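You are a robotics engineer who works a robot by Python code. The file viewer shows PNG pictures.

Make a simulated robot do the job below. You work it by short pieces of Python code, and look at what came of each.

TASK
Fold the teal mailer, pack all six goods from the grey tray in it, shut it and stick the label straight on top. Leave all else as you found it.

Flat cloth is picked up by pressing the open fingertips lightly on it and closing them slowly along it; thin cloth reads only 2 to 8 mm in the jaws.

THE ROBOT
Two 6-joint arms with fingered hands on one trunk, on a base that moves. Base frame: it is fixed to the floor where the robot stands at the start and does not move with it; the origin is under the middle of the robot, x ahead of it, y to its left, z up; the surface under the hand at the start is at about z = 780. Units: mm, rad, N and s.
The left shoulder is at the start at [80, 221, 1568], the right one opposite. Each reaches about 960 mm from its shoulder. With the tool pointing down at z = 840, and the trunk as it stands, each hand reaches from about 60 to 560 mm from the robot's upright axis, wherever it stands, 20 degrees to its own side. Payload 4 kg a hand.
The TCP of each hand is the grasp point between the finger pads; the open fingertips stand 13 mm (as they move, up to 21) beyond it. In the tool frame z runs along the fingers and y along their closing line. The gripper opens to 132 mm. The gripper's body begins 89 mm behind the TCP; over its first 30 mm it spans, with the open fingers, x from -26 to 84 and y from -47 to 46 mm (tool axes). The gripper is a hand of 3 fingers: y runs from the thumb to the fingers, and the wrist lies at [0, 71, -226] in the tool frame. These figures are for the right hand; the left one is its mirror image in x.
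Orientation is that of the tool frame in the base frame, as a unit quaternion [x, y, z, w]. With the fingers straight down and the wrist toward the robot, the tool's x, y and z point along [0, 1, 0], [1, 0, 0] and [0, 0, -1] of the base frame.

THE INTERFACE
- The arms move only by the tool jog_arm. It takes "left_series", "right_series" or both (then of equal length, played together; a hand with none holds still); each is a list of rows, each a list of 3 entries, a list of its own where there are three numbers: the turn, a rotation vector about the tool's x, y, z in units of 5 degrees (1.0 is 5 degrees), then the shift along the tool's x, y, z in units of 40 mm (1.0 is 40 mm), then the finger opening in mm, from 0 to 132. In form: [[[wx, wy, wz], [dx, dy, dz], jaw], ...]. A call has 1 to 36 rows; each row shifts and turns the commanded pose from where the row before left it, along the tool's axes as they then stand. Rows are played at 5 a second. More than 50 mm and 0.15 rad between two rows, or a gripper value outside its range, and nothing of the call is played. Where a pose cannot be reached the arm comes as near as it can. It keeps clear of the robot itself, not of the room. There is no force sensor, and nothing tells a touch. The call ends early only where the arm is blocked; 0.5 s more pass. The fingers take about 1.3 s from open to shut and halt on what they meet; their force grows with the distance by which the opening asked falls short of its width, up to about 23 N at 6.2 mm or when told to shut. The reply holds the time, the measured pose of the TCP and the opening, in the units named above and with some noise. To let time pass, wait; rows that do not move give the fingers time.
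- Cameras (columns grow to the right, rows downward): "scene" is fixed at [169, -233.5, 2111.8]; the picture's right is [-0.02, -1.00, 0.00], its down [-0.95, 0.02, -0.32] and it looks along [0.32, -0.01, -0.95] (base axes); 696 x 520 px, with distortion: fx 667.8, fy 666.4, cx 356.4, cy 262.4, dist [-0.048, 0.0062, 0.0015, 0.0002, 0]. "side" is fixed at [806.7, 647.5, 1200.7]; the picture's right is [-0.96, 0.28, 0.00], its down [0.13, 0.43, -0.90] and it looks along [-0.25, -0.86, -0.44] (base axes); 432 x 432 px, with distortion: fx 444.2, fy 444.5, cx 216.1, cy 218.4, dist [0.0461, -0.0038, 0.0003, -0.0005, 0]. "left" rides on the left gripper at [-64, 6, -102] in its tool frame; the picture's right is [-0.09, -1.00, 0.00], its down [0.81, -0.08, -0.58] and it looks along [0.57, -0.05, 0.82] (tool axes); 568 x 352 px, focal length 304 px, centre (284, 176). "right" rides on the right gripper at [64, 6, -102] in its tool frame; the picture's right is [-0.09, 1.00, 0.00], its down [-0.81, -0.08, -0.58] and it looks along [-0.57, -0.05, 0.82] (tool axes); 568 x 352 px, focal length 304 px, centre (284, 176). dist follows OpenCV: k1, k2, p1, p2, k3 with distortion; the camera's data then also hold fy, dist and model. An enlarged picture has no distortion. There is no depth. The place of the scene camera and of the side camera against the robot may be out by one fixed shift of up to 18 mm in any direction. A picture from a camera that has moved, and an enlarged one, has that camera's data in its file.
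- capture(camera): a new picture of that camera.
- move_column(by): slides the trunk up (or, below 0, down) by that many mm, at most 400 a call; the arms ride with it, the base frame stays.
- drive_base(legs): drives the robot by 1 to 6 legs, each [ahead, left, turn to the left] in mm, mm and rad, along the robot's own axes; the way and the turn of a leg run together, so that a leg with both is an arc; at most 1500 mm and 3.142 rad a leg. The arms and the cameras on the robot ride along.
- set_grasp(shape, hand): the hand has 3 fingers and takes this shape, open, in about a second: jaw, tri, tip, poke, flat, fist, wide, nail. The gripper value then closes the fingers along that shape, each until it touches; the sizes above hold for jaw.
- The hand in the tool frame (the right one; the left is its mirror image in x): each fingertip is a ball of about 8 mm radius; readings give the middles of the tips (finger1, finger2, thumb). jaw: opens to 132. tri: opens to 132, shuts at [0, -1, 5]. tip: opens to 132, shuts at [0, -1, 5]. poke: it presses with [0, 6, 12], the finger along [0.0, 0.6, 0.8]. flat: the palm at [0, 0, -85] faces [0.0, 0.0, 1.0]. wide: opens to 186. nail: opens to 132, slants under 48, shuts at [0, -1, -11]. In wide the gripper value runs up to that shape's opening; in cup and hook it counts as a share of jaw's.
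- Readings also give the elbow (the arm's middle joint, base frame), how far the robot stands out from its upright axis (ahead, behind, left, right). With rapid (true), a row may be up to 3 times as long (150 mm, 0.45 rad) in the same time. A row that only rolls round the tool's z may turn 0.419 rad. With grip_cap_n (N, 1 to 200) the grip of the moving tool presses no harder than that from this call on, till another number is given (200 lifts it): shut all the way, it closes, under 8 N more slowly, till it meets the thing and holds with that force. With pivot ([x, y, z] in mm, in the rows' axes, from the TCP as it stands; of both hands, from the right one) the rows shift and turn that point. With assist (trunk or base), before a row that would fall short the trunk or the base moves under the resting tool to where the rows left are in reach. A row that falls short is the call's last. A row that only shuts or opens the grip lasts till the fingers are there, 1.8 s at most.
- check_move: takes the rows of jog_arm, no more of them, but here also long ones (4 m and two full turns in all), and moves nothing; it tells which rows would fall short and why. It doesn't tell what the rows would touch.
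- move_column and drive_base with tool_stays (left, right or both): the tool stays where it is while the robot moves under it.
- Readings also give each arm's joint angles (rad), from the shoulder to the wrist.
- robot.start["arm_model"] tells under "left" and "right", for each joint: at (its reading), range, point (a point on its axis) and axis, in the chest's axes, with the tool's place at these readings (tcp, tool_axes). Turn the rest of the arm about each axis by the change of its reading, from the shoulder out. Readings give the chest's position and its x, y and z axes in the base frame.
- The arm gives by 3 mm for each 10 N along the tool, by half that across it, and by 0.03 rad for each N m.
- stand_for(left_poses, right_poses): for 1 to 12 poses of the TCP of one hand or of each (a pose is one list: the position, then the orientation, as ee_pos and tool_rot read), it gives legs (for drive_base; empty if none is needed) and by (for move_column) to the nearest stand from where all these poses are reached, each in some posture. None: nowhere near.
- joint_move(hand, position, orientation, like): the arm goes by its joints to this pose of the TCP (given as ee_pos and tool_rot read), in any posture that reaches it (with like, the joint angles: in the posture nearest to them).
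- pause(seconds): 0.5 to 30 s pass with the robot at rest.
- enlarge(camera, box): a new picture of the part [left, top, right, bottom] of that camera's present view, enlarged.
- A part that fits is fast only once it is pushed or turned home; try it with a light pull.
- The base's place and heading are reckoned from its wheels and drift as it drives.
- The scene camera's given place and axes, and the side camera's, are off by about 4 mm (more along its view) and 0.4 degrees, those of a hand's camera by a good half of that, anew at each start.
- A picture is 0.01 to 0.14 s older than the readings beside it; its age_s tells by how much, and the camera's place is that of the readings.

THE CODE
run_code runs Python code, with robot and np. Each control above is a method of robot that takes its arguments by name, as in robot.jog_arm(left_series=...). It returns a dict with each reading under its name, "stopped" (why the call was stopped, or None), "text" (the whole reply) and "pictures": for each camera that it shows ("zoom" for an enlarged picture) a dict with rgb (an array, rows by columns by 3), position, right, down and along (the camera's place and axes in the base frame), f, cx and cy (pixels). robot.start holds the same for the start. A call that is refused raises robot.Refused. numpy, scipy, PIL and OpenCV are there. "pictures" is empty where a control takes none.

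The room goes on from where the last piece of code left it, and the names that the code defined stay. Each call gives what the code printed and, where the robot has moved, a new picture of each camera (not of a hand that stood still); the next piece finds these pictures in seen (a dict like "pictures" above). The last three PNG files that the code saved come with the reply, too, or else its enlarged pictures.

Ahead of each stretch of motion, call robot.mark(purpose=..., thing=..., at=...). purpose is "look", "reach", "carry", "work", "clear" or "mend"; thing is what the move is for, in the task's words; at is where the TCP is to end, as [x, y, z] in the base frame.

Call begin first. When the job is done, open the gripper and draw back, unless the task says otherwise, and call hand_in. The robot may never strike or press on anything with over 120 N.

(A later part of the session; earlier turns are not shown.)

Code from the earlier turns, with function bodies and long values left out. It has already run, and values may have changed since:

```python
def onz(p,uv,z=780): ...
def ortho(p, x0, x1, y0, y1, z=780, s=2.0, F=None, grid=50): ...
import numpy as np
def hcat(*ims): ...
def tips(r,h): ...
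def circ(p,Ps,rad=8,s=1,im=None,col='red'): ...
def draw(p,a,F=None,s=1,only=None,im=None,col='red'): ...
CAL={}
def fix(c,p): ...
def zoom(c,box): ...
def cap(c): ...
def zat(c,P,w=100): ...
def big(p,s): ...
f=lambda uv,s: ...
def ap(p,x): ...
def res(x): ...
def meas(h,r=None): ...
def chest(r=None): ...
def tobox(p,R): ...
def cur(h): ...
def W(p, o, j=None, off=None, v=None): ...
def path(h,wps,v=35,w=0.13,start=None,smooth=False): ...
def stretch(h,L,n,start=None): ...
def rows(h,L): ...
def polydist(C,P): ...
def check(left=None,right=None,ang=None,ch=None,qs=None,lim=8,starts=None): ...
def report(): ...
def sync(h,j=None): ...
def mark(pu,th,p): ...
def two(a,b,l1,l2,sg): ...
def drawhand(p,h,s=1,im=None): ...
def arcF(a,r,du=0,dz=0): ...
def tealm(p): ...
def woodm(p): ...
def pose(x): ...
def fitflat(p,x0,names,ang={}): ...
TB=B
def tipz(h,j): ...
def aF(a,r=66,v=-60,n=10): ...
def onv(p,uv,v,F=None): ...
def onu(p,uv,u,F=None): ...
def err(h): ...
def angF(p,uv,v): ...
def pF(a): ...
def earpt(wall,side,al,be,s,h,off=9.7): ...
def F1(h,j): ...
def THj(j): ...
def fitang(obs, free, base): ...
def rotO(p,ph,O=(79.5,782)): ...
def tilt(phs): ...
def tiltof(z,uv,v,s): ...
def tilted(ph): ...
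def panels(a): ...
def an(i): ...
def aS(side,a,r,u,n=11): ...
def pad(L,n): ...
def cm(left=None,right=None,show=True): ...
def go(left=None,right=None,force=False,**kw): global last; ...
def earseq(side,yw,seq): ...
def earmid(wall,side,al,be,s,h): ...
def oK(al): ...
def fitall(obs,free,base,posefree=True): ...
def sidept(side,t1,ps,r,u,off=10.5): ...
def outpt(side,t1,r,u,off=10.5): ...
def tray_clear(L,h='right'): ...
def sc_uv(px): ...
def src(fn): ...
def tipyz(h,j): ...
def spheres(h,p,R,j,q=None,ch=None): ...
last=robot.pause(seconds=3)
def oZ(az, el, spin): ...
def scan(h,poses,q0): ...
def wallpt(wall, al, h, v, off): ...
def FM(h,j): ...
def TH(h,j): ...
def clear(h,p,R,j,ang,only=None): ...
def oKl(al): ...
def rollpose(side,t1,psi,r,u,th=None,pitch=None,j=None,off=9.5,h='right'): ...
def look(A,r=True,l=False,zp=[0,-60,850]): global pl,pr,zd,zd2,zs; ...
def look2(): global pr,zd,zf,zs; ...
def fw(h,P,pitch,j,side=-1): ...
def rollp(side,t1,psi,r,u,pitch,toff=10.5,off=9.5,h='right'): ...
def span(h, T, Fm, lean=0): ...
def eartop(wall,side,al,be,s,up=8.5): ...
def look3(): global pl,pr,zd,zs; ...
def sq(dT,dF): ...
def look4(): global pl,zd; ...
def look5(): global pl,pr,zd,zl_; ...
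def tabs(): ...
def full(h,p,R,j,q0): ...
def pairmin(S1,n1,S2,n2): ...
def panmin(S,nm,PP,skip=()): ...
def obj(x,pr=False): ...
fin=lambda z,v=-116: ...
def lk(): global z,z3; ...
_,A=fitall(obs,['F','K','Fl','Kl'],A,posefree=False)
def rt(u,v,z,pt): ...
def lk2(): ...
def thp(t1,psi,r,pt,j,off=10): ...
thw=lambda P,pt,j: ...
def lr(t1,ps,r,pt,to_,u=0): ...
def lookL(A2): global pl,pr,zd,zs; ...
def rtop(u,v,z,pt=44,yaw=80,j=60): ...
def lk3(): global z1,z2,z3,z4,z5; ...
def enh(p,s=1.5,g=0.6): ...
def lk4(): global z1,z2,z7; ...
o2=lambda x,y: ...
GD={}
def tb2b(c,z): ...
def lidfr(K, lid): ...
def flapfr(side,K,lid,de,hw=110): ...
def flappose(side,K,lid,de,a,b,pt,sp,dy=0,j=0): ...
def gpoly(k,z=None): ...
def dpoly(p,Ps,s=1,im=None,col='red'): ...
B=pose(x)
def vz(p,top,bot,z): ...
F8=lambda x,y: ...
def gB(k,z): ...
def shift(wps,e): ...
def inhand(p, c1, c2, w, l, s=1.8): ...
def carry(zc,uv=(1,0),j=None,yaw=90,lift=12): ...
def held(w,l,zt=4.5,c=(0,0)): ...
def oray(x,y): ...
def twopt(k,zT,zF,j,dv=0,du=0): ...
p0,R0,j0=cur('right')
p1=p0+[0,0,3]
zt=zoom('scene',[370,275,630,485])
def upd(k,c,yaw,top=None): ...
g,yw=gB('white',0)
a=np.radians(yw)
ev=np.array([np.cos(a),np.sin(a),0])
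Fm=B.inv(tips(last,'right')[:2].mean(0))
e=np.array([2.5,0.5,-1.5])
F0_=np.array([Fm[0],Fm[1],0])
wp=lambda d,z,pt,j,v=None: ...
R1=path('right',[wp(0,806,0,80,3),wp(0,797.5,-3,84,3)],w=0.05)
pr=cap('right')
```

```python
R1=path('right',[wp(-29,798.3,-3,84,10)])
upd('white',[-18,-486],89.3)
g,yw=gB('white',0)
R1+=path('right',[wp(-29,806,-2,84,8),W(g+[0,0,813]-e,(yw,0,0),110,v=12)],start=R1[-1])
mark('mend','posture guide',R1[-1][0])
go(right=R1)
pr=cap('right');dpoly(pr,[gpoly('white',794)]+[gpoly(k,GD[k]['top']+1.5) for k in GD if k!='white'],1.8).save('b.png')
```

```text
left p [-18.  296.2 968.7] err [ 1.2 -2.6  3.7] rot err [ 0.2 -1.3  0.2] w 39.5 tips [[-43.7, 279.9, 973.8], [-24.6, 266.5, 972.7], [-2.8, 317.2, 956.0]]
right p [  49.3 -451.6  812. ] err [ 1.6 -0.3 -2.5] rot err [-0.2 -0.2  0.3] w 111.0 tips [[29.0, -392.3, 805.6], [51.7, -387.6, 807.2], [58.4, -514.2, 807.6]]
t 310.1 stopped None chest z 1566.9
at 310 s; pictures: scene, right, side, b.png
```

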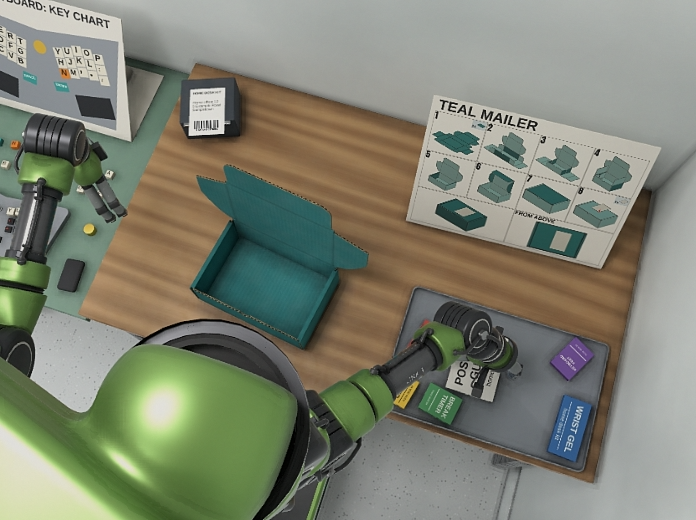

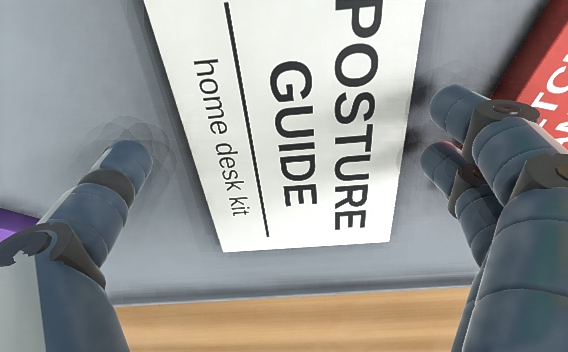

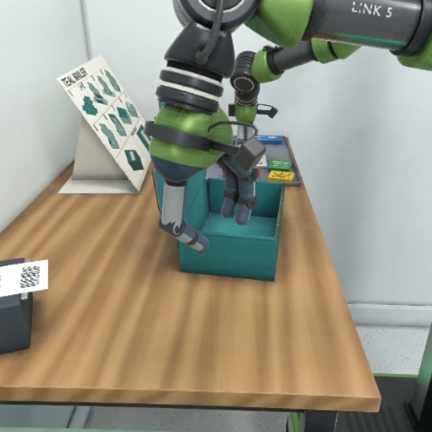

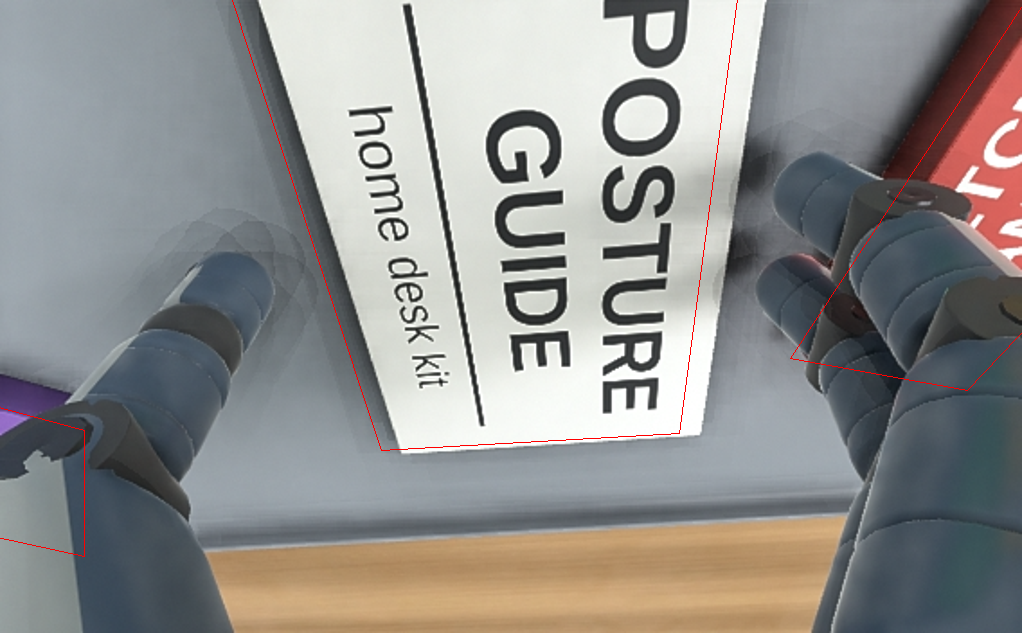

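```python
upd('white',[-17.3,-480],89.3)
g,yw=gB('white',0);e=err('right')
R1=path('right',[W(g+[0,0,803]-e,(yw,0,0),104,v=8),W(g+[0,0,796.3]-e,(yw,0,0),104,v=4)])
R1+=[R1[-1][:2]+(70,)]
mark('mend','posture guide',g+[0,0,797])
go(right=R1,grip_cap_n=5)
pr=cap('right');dpoly(pr,[gpoly('white',794)]+[gpoly(k,GD[k]['top']+1.5) for k in GD if k!='white'],1.8).save('b.png')
T_=tips(last,'right');print(np.linalg.norm(T_[:2].mean(0)-T_[2]))
z1=zoom('right',[110,115,220,183]);z2=zoom('right',[370,80,510,167])
hcat(big(z1,1.5),big(z2,1.5)).save('a.png')
```

```text
left p [-18.3 296.6 968.5] err [ 0.9 -2.3  3.5] rot err [ 0.2 -1.3  0.2] w 39.5 tips [[-44.0, 280.2, 973.6], [-24.9, 266.8, 972.5], [-3.1, 317.5, 955.8]]
right p [  50.5 -443.7  797.6] err [ 2.   0.8 -1.2] rot err [ 0.4 -0.1  0.5] w 89.9 tips [[30.8, -392.8, 793.3], [54.1, -388.2, 793.1], [57.7, -496.9, 792.7]]
t 312.0 stopped None chest z 1567.1
107.5508600616472
at 312 s; pictures: scene, right, side, b.png, a.png
```

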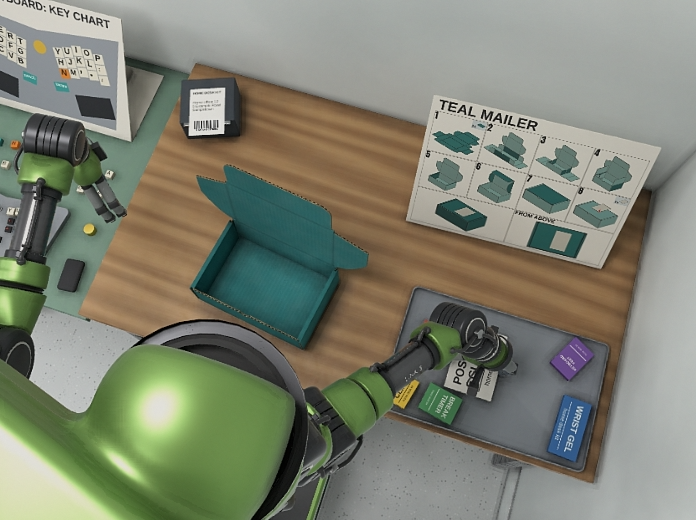

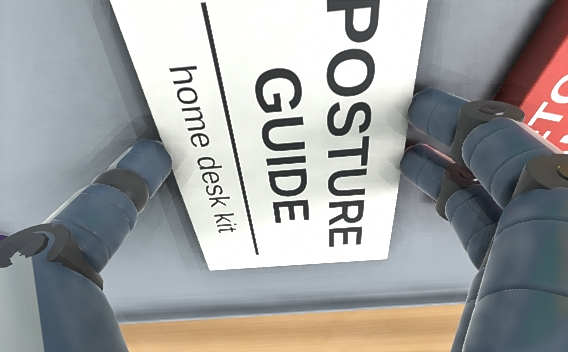

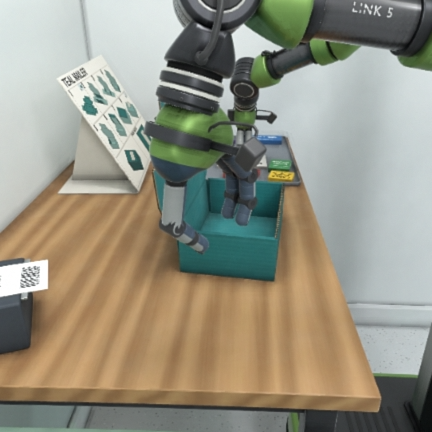

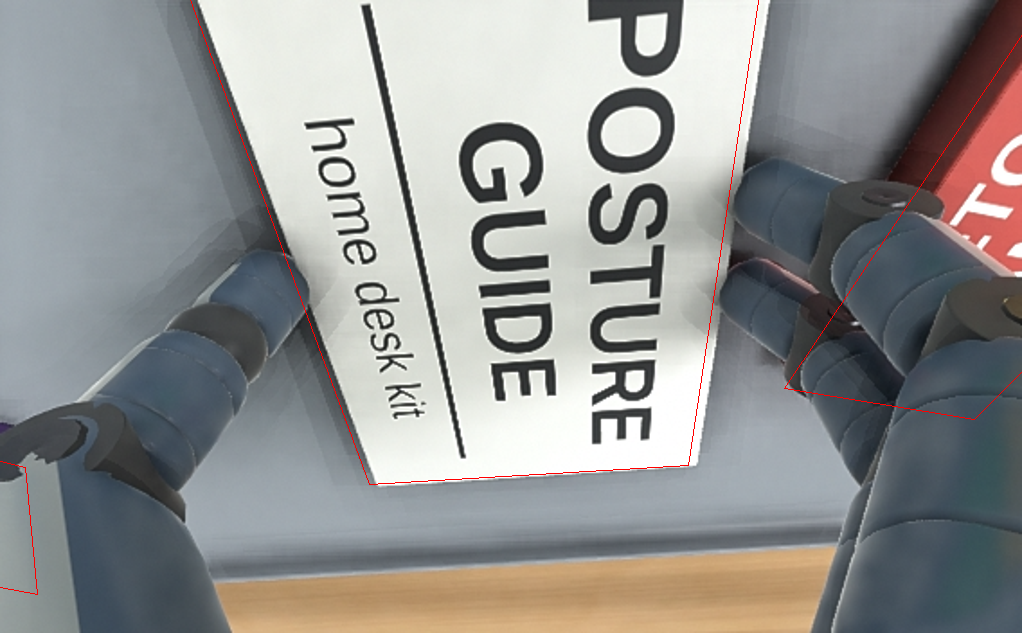

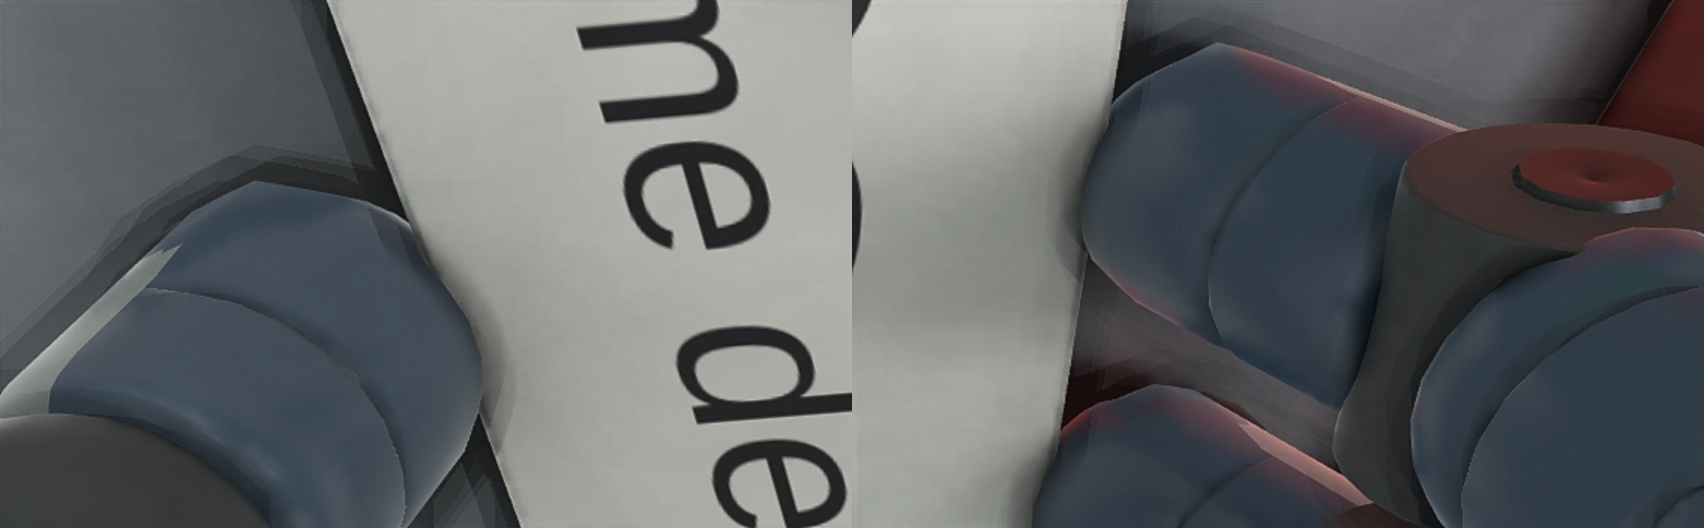

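```python
p0,R0,j0=cur('right');a=np.radians(yw);ev=np.array([np.cos(a),np.sin(a),0])
R1=[(p0+d*ev+[0,0,z],R0,j0) for d,z in((0,9),(0,19),(22,21),(58,21),(88,19.5),(90,13.5))]
mark('mend','posture guide',R1[-1][0])
go(right=R1)
upd('white',[-16,-390],89.3,804)
pr=cap('right');dpoly(pr,[gpoly('white',806)]+[gpoly(k,GD[k]['top']+1.5) for k in GD if k!='white'],1.8).save('b.png')
T_=tips(last,'right');print(np.linalg.norm(T_[:2].mean(0)-T_[2]),TB.inv(T_).round(1))
zs_=zat('side',B.inv(TB([-40,-380,790])),72);big(zs_,1.6).save('a.png')
```

```text
left p [-18.3 296.3 968.6] err [ 0.9 -2.5  3.6] rot err [ 0.2 -1.3  0.2] w 39.5 tips [[-44.0, 280.0, 973.7], [-24.9, 266.6, 972.6], [-3.1, 317.3, 955.9]]
right p [  35.4 -356.1  810.5] err [-0.8 -0.8 -1.8] rot err [ 0.2 -0.2  0.5] w 90.3 tips [[16.0, -305.2, 805.0], [39.5, -301.6, 805.9], [43.2, -410.4, 806.2]]
t 313.7 stopped None chest z 1567.2
108.15480802997159 [[ -30.4 -336.9  805. ]
 [  -6.6 -336.8  805.9]
 [ -19.  -445.   806.2]]
at 314 s; pictures: scene, right, side, b.png, a.png
```

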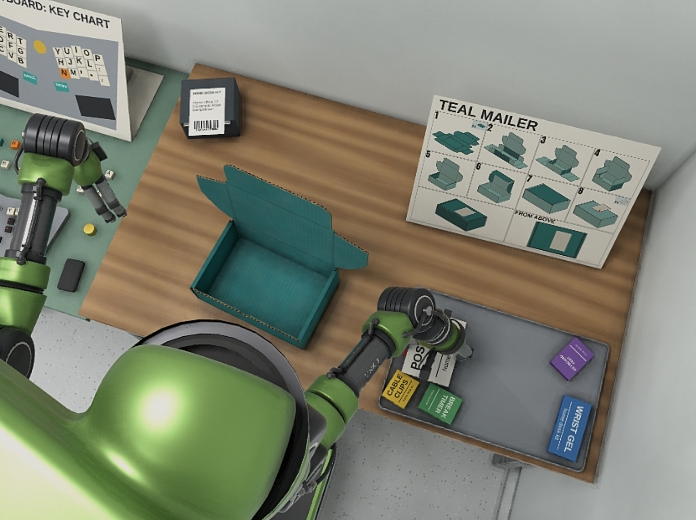

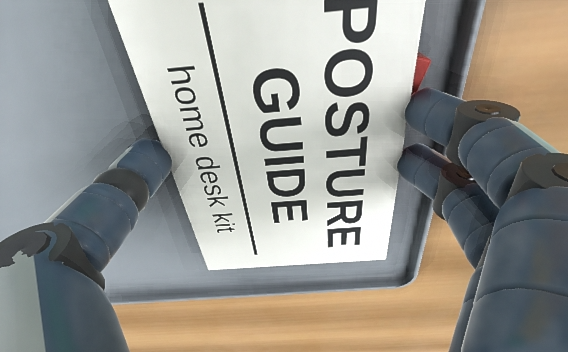

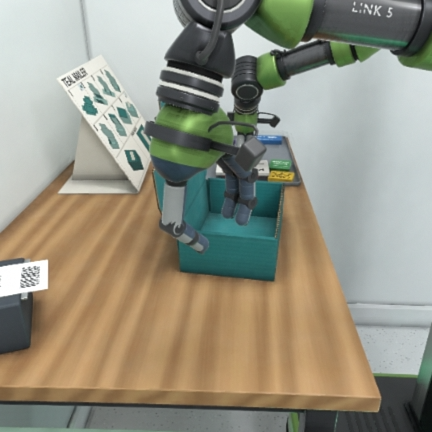

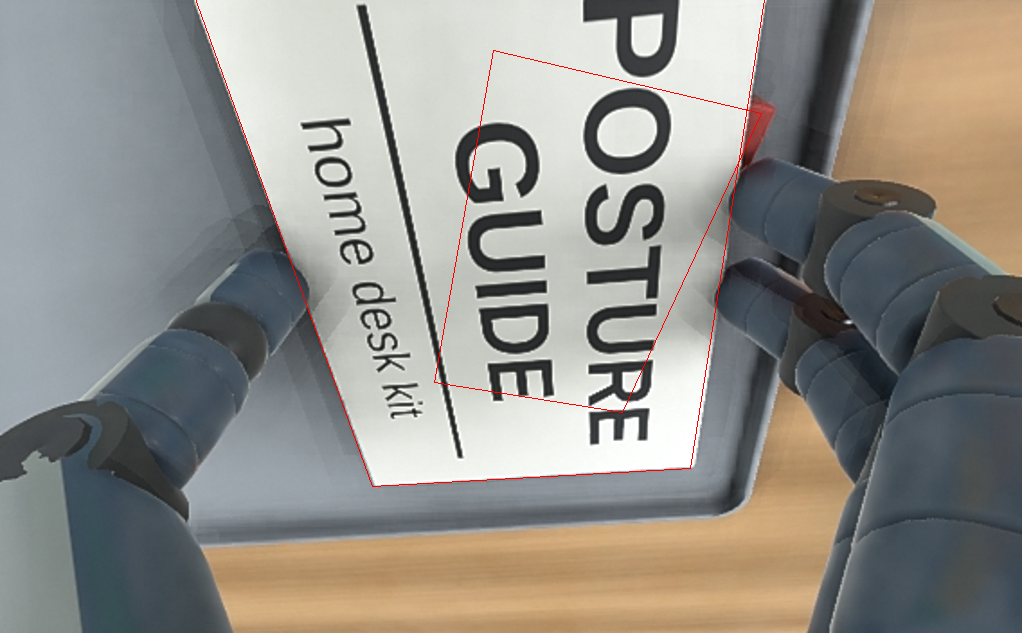

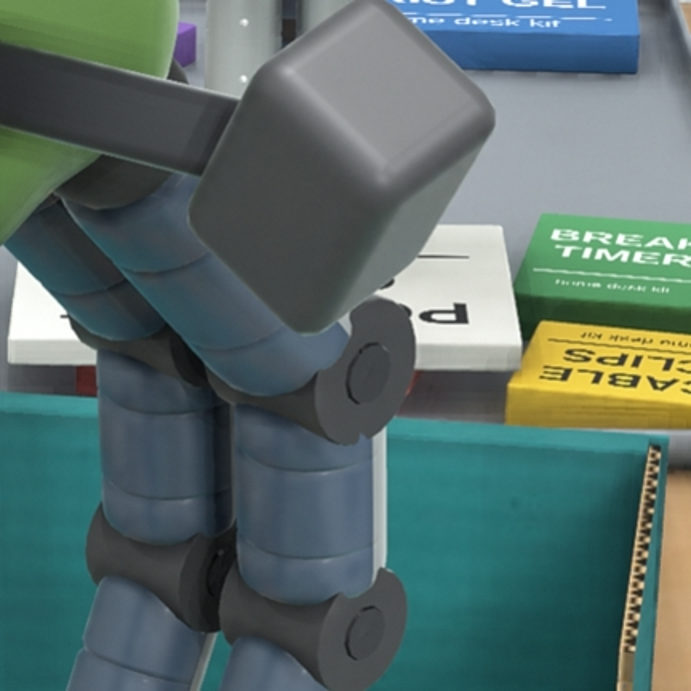

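```python
p0,R0,j0=cur('right');eu=np.array([ev[1],-ev[0],0])
p1=p0+3.5*eu+[0,0,-4.5]
R1=[(p0,R0,101),(p0+[0,0,-1],R0,101),(p1,R0,101),(p1,R0,101),(p1,R0,70)]
mark('mend','posture guide',p1)
go(right=R1,grip_cap_n=7)
pr=cap('right');dpoly(pr,[gpoly('white',806)],1.8).save('b.png')
T_=tips(last,'right');print(np.linalg.norm(T_[:2].mean(0)-T_[2]),TB.inv(T_).round(1))
z1=zoom('right',[110,115,220,183]);z2=zoom('right',[370,80,510,167])
hcat(big(z1,1.5),big(z2,1.5)).save('a.png')
```

```text
left p [-18.  296.3 968.5] err [ 1.1 -2.5  3.5] rot err [ 0.2 -1.3  0.2] w 39.5 tips [[-43.7, 280.0, 973.6], [-24.7, 266.6, 972.5], [-2.9, 317.3, 955.8]]
right p [  40.3 -355.1  804.3] err [ 0.6 -0.2 -3.5] rot err [ 0.2 -0.2  0.5] w 91.0 tips [[20.4, -303.8, 799.3], [44.3, -300.2, 799.1], [48.6, -408.8, 800.4]]
t 316.3 stopped None chest z 1567.1
108.06139458659598 [[ -25.8 -336.2  799.3]
 [  -1.6 -336.1  799.1]
 [ -13.4 -444.2  800.4]]
at 316 s; pictures: scene, right, side, b.png, a.png
```

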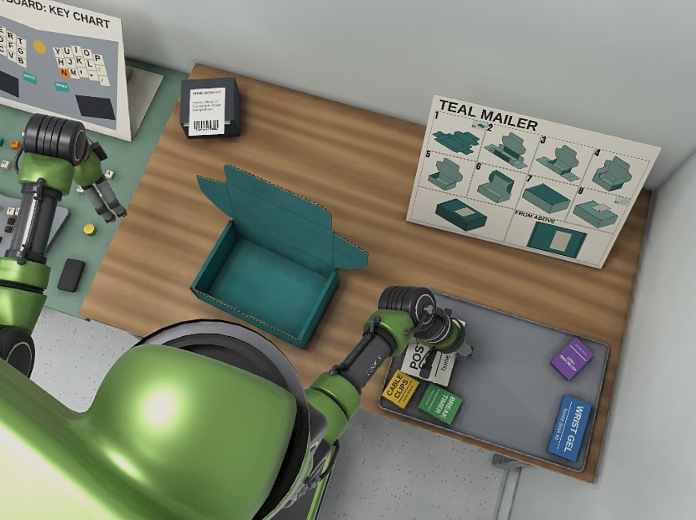

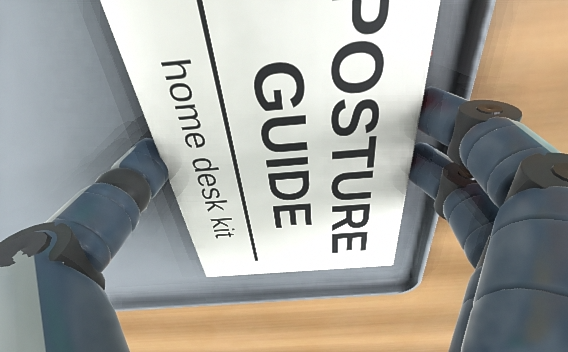

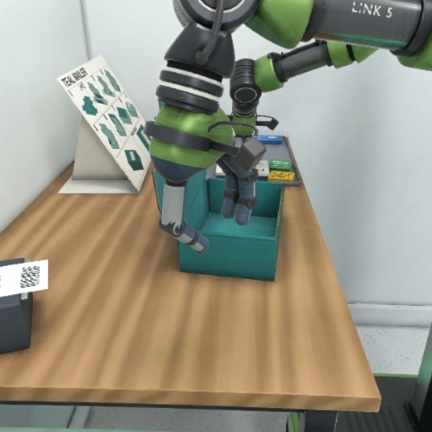

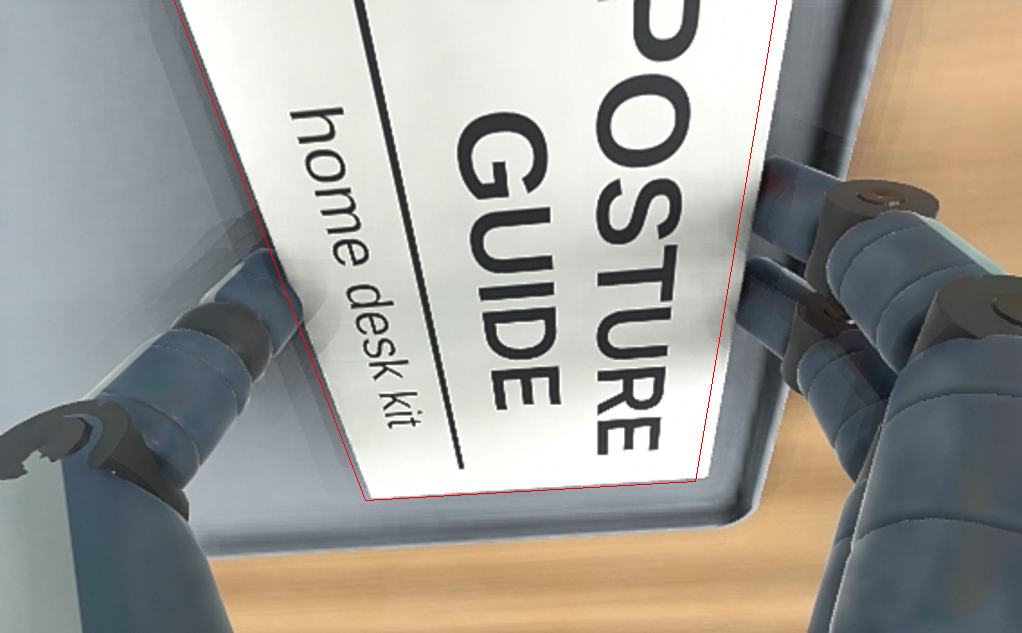

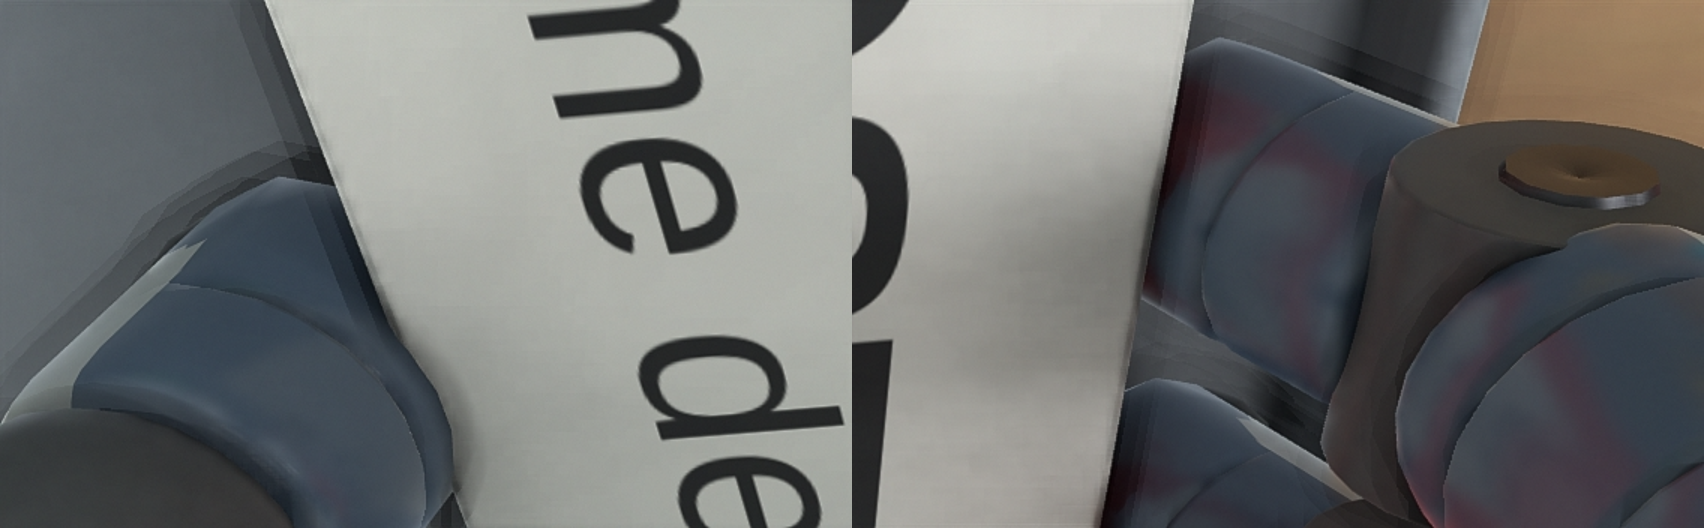

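```python
c=inhand(pr,(372,498),(708,477),94.7,135)
p0,R0,j0=cur('right')
R1=path('right',[(p0+[0,0,16],R0,j0,8),(p0+[-4,8,48],R0,j0,20),W([0,-230,888],(92,0,0)),W([0,-100,890],(90,0,0)),W([7,-1,876],(90,0,0),v=28)],v=36)
q=check(right=R1,ang=A,lim=12)
mark('carry','posture guide',[6,0,797])
go(right=R1)
pr=cap('right');zs=zat('scene',[0,0,850],200);zd=zat('side',[0,0,860],170)
H_=held(94.7,135,c[2],c[:2]);print(B.inv(H_).round(1))
hcat(dpoly(zs,[H_],1.3,draw(zs,A,s=1.3),'yellow'),dpoly(zd,[H_],1.6,draw(zd,A,s=1.6),'yellow')).save('a.png');draw(pr,A,s=1.8).save('b.png')
```

```text
top z 807.2 centre(tool) [ 5.1  2.1 -2.7] turn 0.1
rows 16 margins {'left': (np.float64(0.51), 'j7', 0), 'right': (np.float64(0.1), 'j6', 14)} max dq {'left': np.float64(0.04), 'right': np.float64(0.11)}
   hands ((146.4), 'wrist', 'wrist', 15); right/thtip/R (11.8, 12)
left p [-18.8 297.  967.3] err [ 0.4 -1.9  2.3] rot err [ 0.2 -1.3  0.2] w 39.5 tips [[-44.5, 280.6, 972.4], [-25.4, 267.2, 971.3], [-3.6, 317.9, 954.6]]
right p [5.60e+00 5.00e-01 8.73e+02] err [-1.4  1.5 -3. ] rot err [0.2 0.1 0.6] w 90.5 tips [[-7.0, 54.3, 867.4], [16.9, 54.3, 867.8], [6.6, -53.9, 869.0]]
t 320.6 stopped None chest z 1567.1
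[[-67.6  49.  875.9]
 [ 67.4  50.6 875.8]
 [ 68.5 -44.1 875.5]
 [-66.5 -45.6 875.6]]
at 321 s; pictures: scene, right, side, a.png, b.png
```

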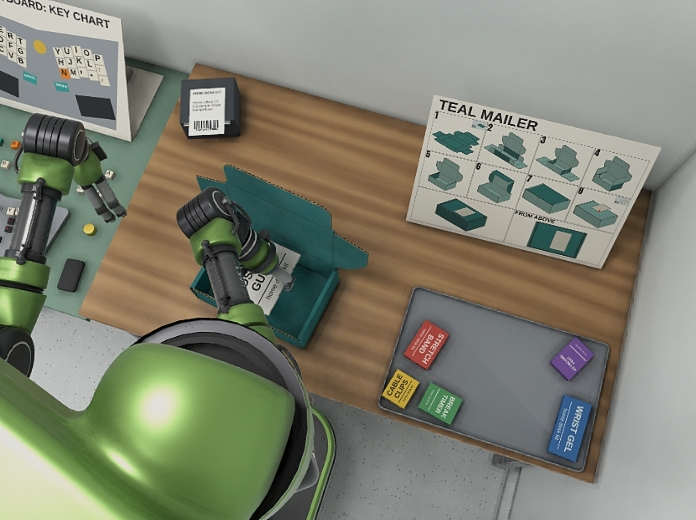

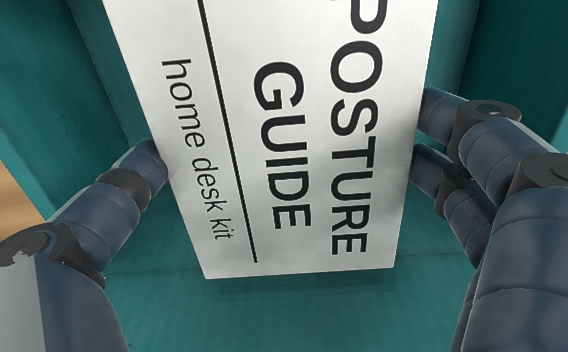

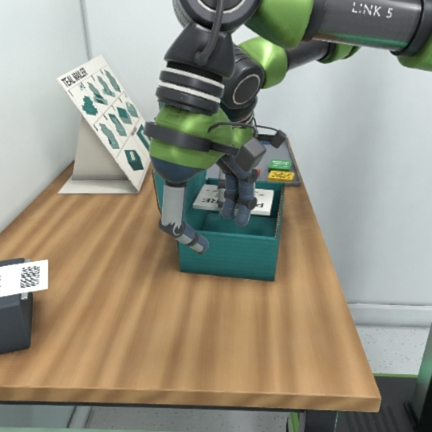

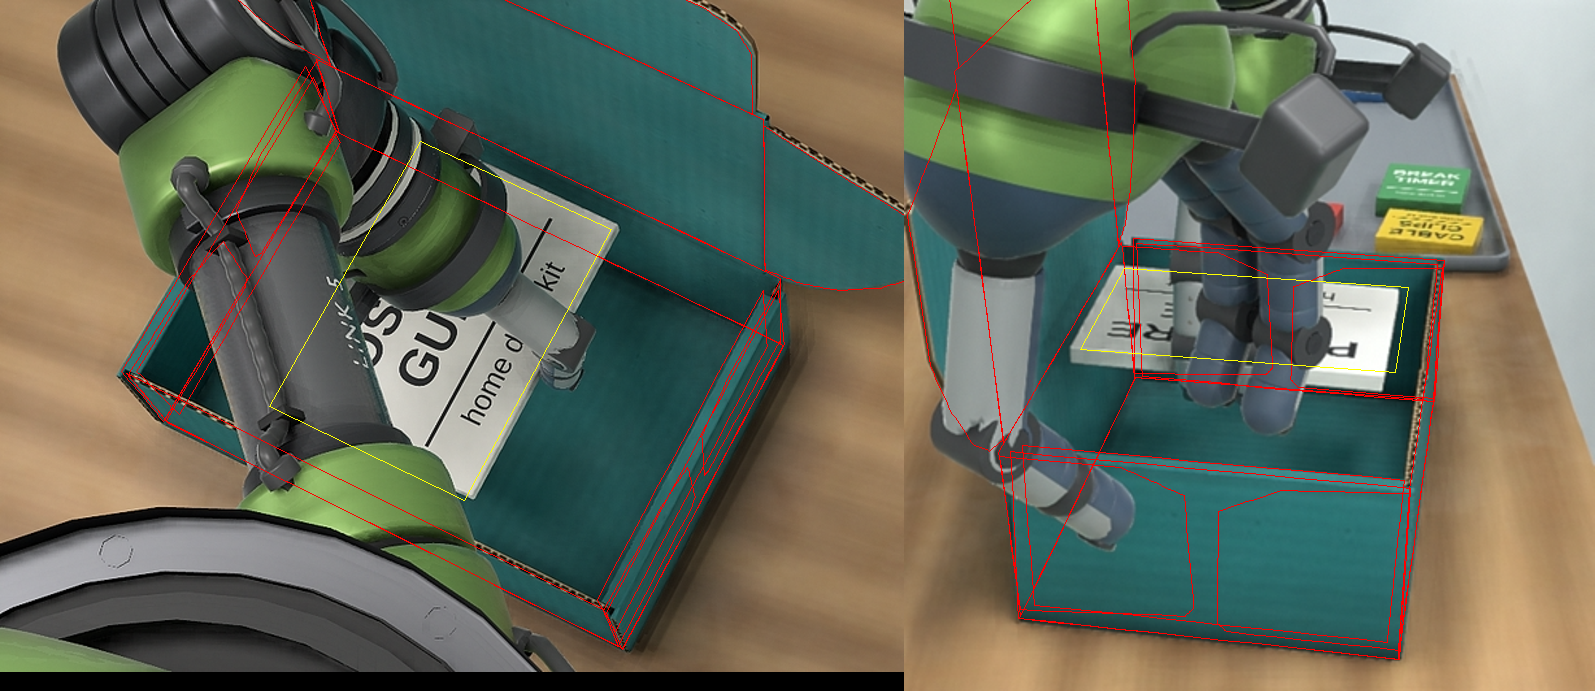

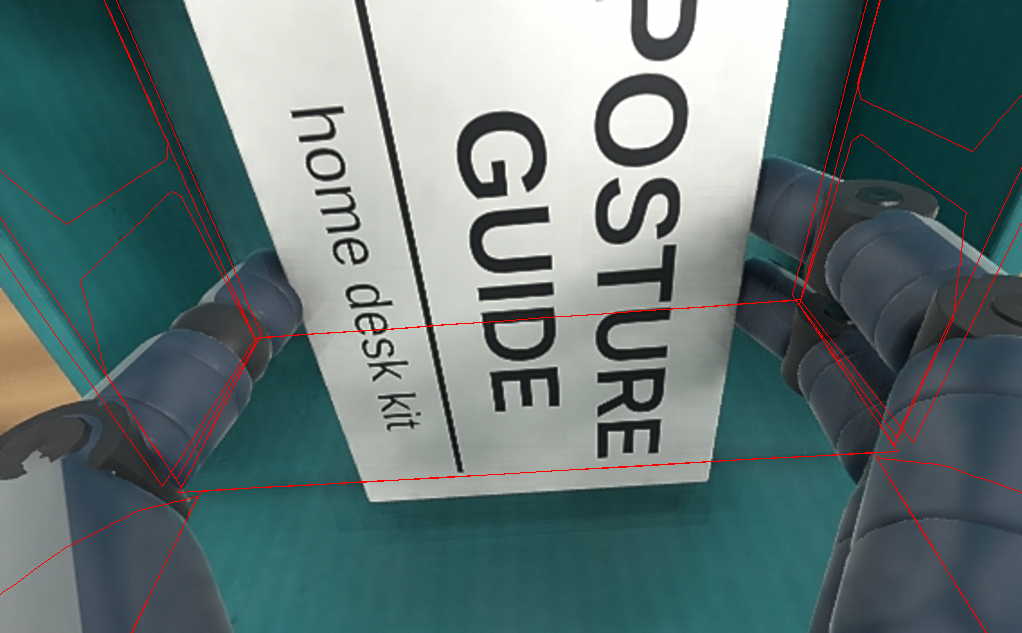

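```python
p0,R0,j0=cur('right');e=err('right')
z=797.3-e[2]
R1=path('right',[(np.r_[p0[:2],z+14],R0,j0,22),(np.r_[p0[:2],z],R0,j0,7)])
R1+=[R1[-1][:2]+(104,)]
mark('carry','posture guide',[6,0,797])
go(right=R1)
pr=cap('right');zs=zat('scene',[0,0,850],200)
draw(zs,A,s=1.3).save('a.png');draw(pr,A,s=1.8).save('b.png')
```

```text
left p [-19.  296.9 967.3] err [ 0.2 -2.   2.3] rot err [ 0.2 -1.3  0.2] w 39.5 tips [[-44.7, 280.5, 972.4], [-25.6, 267.1, 971.3], [-3.8, 317.8, 954.6]]
right p [4.800e+00 6.000e-01 7.973e+02] err [-2.2  1.6 -3. ] rot err [0.2 0.1 0.6] w 103.0 tips [[-7.2, 60.0, 792.0], [16.0, 61.5, 792.6], [5.8, -60.2, 792.8]]
t 322.7 stopped None chest z 1567.1
at 323 s; pictures: scene, right, side, a.png, b.png
```

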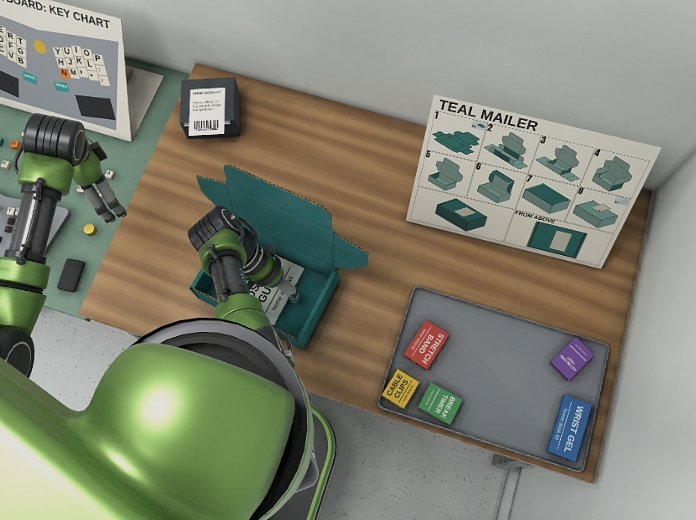

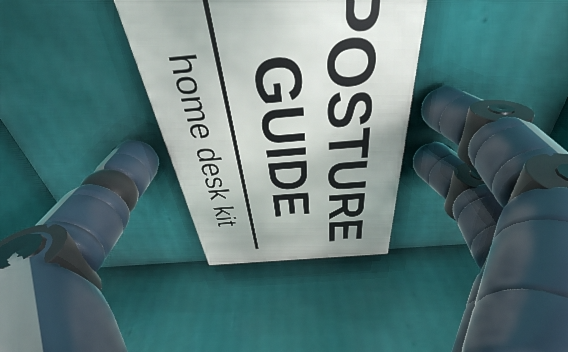

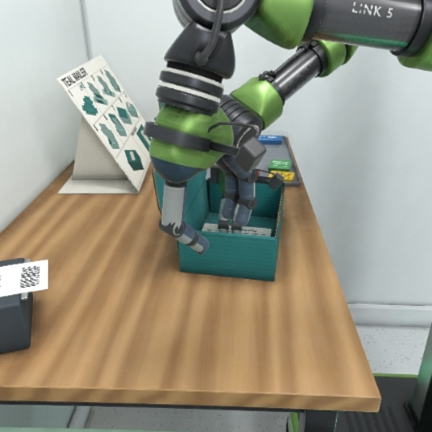

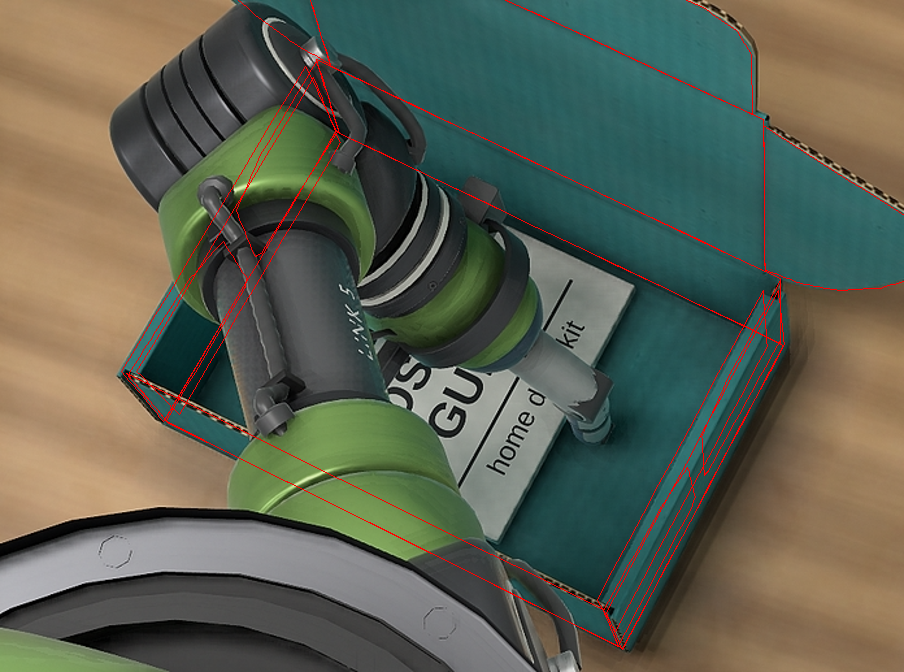

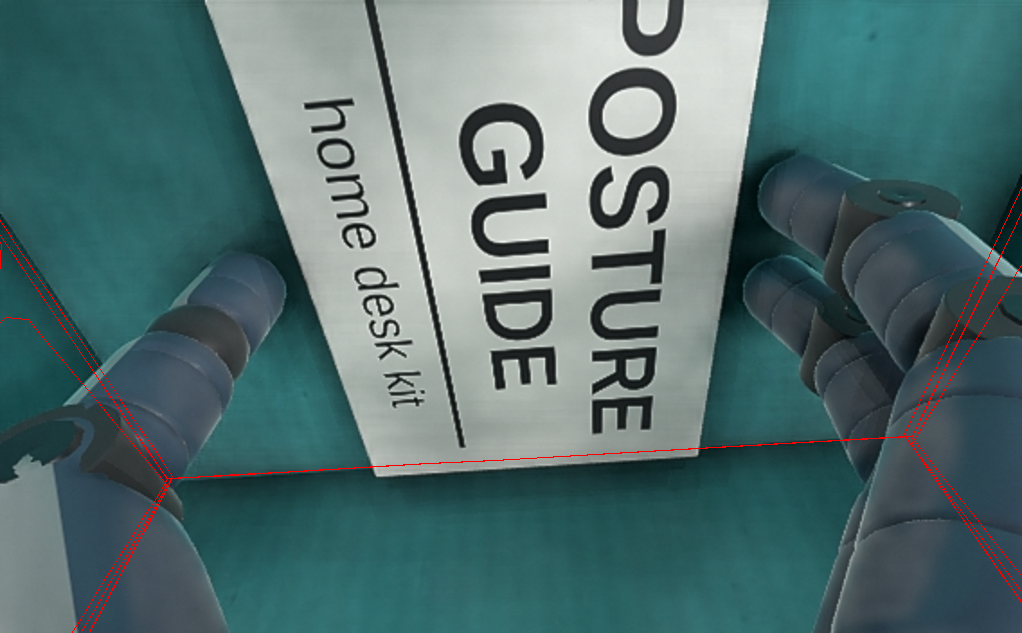

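```python
def leave(zc=888,j=None):
    p0,R0,j0=cur('right')
    return [(np.r_[p0[:2],max(p0[2]+25,min(p0[2]+60,868))],R0,j0,25),W([-2,-25,zc],(90,0,0),v=35),W([0,-190,zc+2],(91,0,0),j)]
def axes(k):
    g,yw=gB(k,0);a=np.radians(yw);ev=np.array([np.cos(a),np.sin(a),0]);return g,yw,ev,np.array([ev[1],-ev[0],0])
g,yw,ev,eu=axes('blue')
Tg=g-ev*(27.4-6)
R1=path('right',leave(j=80)+[W(Tg+[0,60,860],(yw,0,0),72,TH('right',72)),W(Tg+[0,0,826],(yw,0,0),72,TH('right',72),v=25)],v=48)
q=check(right=R1,ang=A,lim=12)
mark('reach','wrist gel',R1[-1][0])
go(right=R1)
def lookR(extra=[]):
    global pr
    pr=cap('right');dpoly(pr,[gpoly(k,GD[k]['top']+1.7) for k in GD if k not in done]+extra,1.8).save('b.png')
done={'white'}
lookR();zs=zat('scene',[0,0,850],200);draw(zs,A,s=1.3).save('a.png')
```

```text
rows 20 margins {'left': (np.float64(0.51), 'j7', 0), 'right': (np.float64(0.07), 'j6', 4)} max dq {'left': np.float64(0.04), 'right': np.float64(0.17)}
   hands ((138.1), 'f2m', 'wrist', 0)
left p [-19.3 295.3 968.7] err [-0.1 -3.6  3.7] rot err [ 0.2 -1.3  0.2] w 39.5 tips [[-45.0, 278.9, 973.8], [-25.9, 265.5, 972.7], [-4.1, 316.2, 956.0]]
right p [  10.7 -632.   828.2] err [ 1.5  0.4 -2.3] rot err [ 0.2 -0.2  0.4] w 71.4 tips [[-5.6, -589.0, 823.2], [18.7, -587.1, 823.7], [15.3, -676.8, 823.7]]
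t 327.7 stopped None chest z 1567.3
at 328 s; pictures: scene, right, side, b.png, a.png
```

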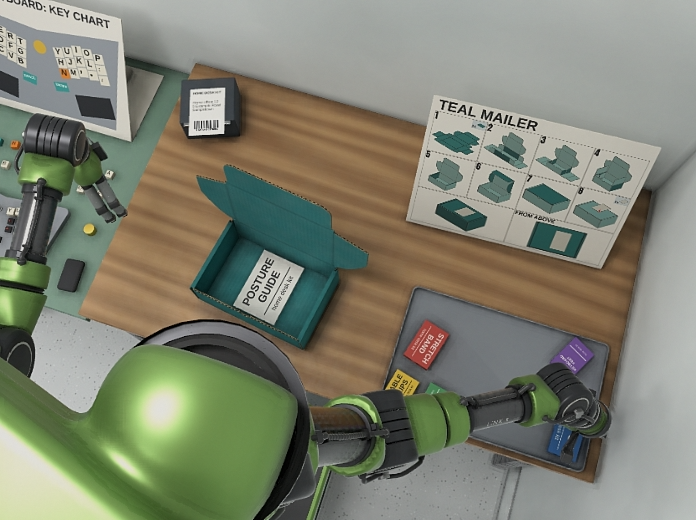

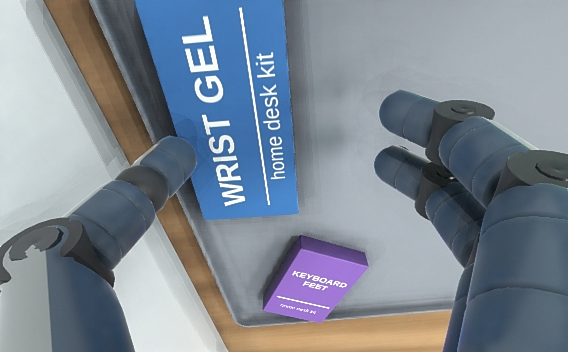

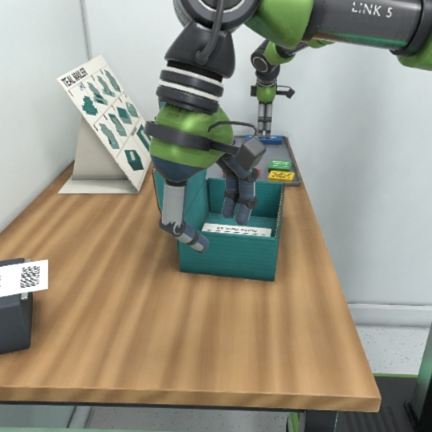

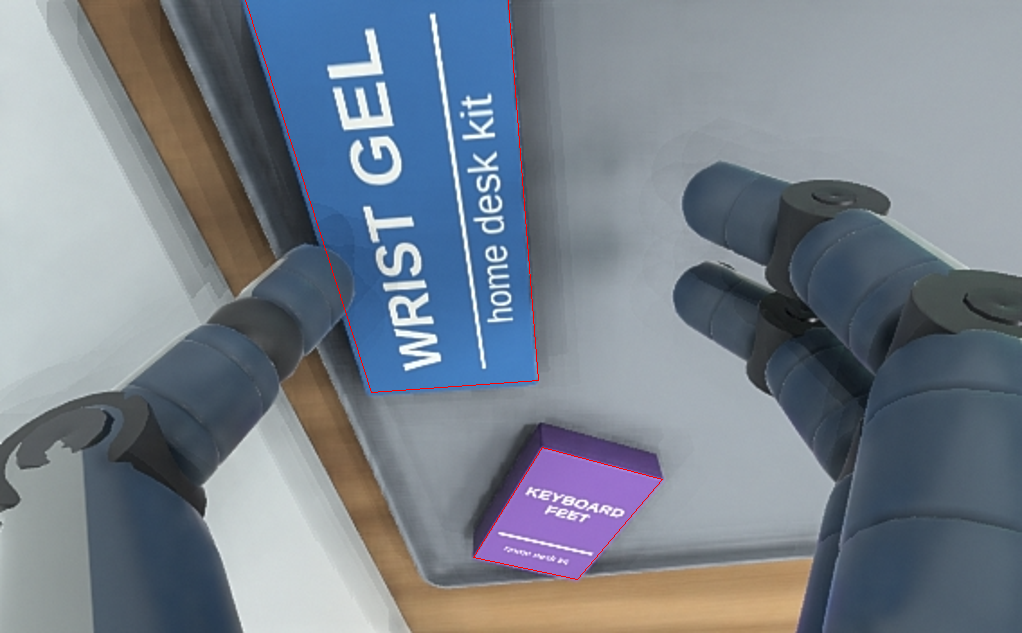

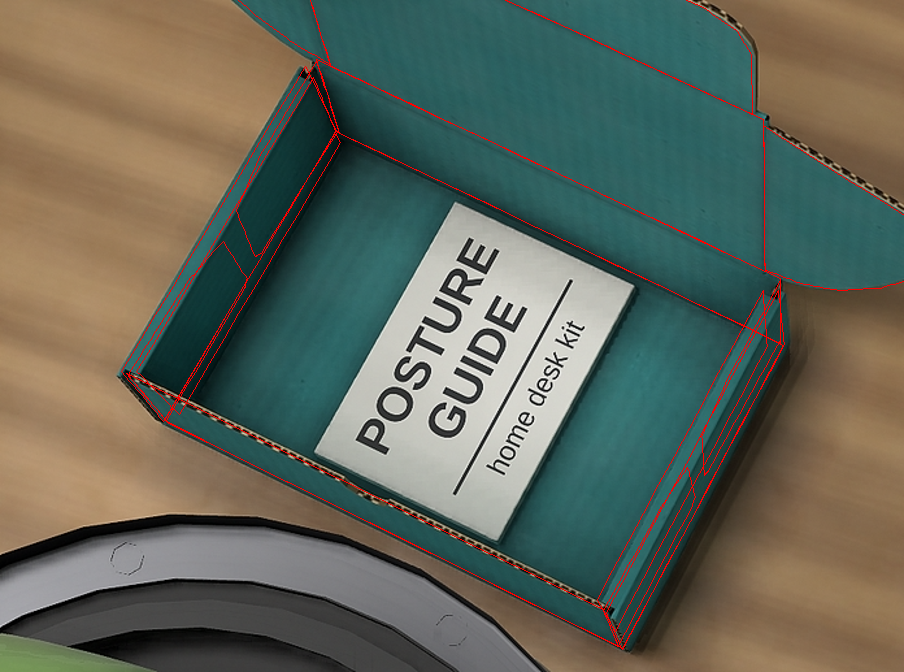

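```python
e=err('right')
tp=lambda d,z,j=72,v=None:W(Tg+d*ev+[0,0,z]-e,(yw,0,0),j,TH('right',j),v)
R1=path('right',[tp(0,811,v=12),tp(0,804.3,v=4),tp(21,804.3,v=7),tp(20,811,v=7),tp(0,812,v=12)])
mark('work','wrist gel',R1[-1][0])
go(right=R1)
upd('blue',GD['blue']['c']+18*np.array([np.cos(np.radians(86.5)),np.sin(np.radians(86.5))]),86.5)
lookR()
```

```text
left p [-19.2 295.2 968.9] err [-0.1 -3.7  3.9] rot err [ 0.2 -1.3  0.2] w 39.5 tips [[-44.9, 278.8, 974.0], [-25.9, 265.4, 972.9], [-4.1, 316.1, 956.2]]
right p [   8.8 -631.1  814.3] err [ 1.   1.6 -4.5] rot err [ 0.2 -0.2  0.4] w 70.7 tips [[-7.5, -588.2, 809.3], [16.8, -586.3, 809.8], [13.4, -676.0, 809.8]]
t 330.2 stopped None chest z 1567.3
at 330 s; pictures: scene, right, side, b.png
```

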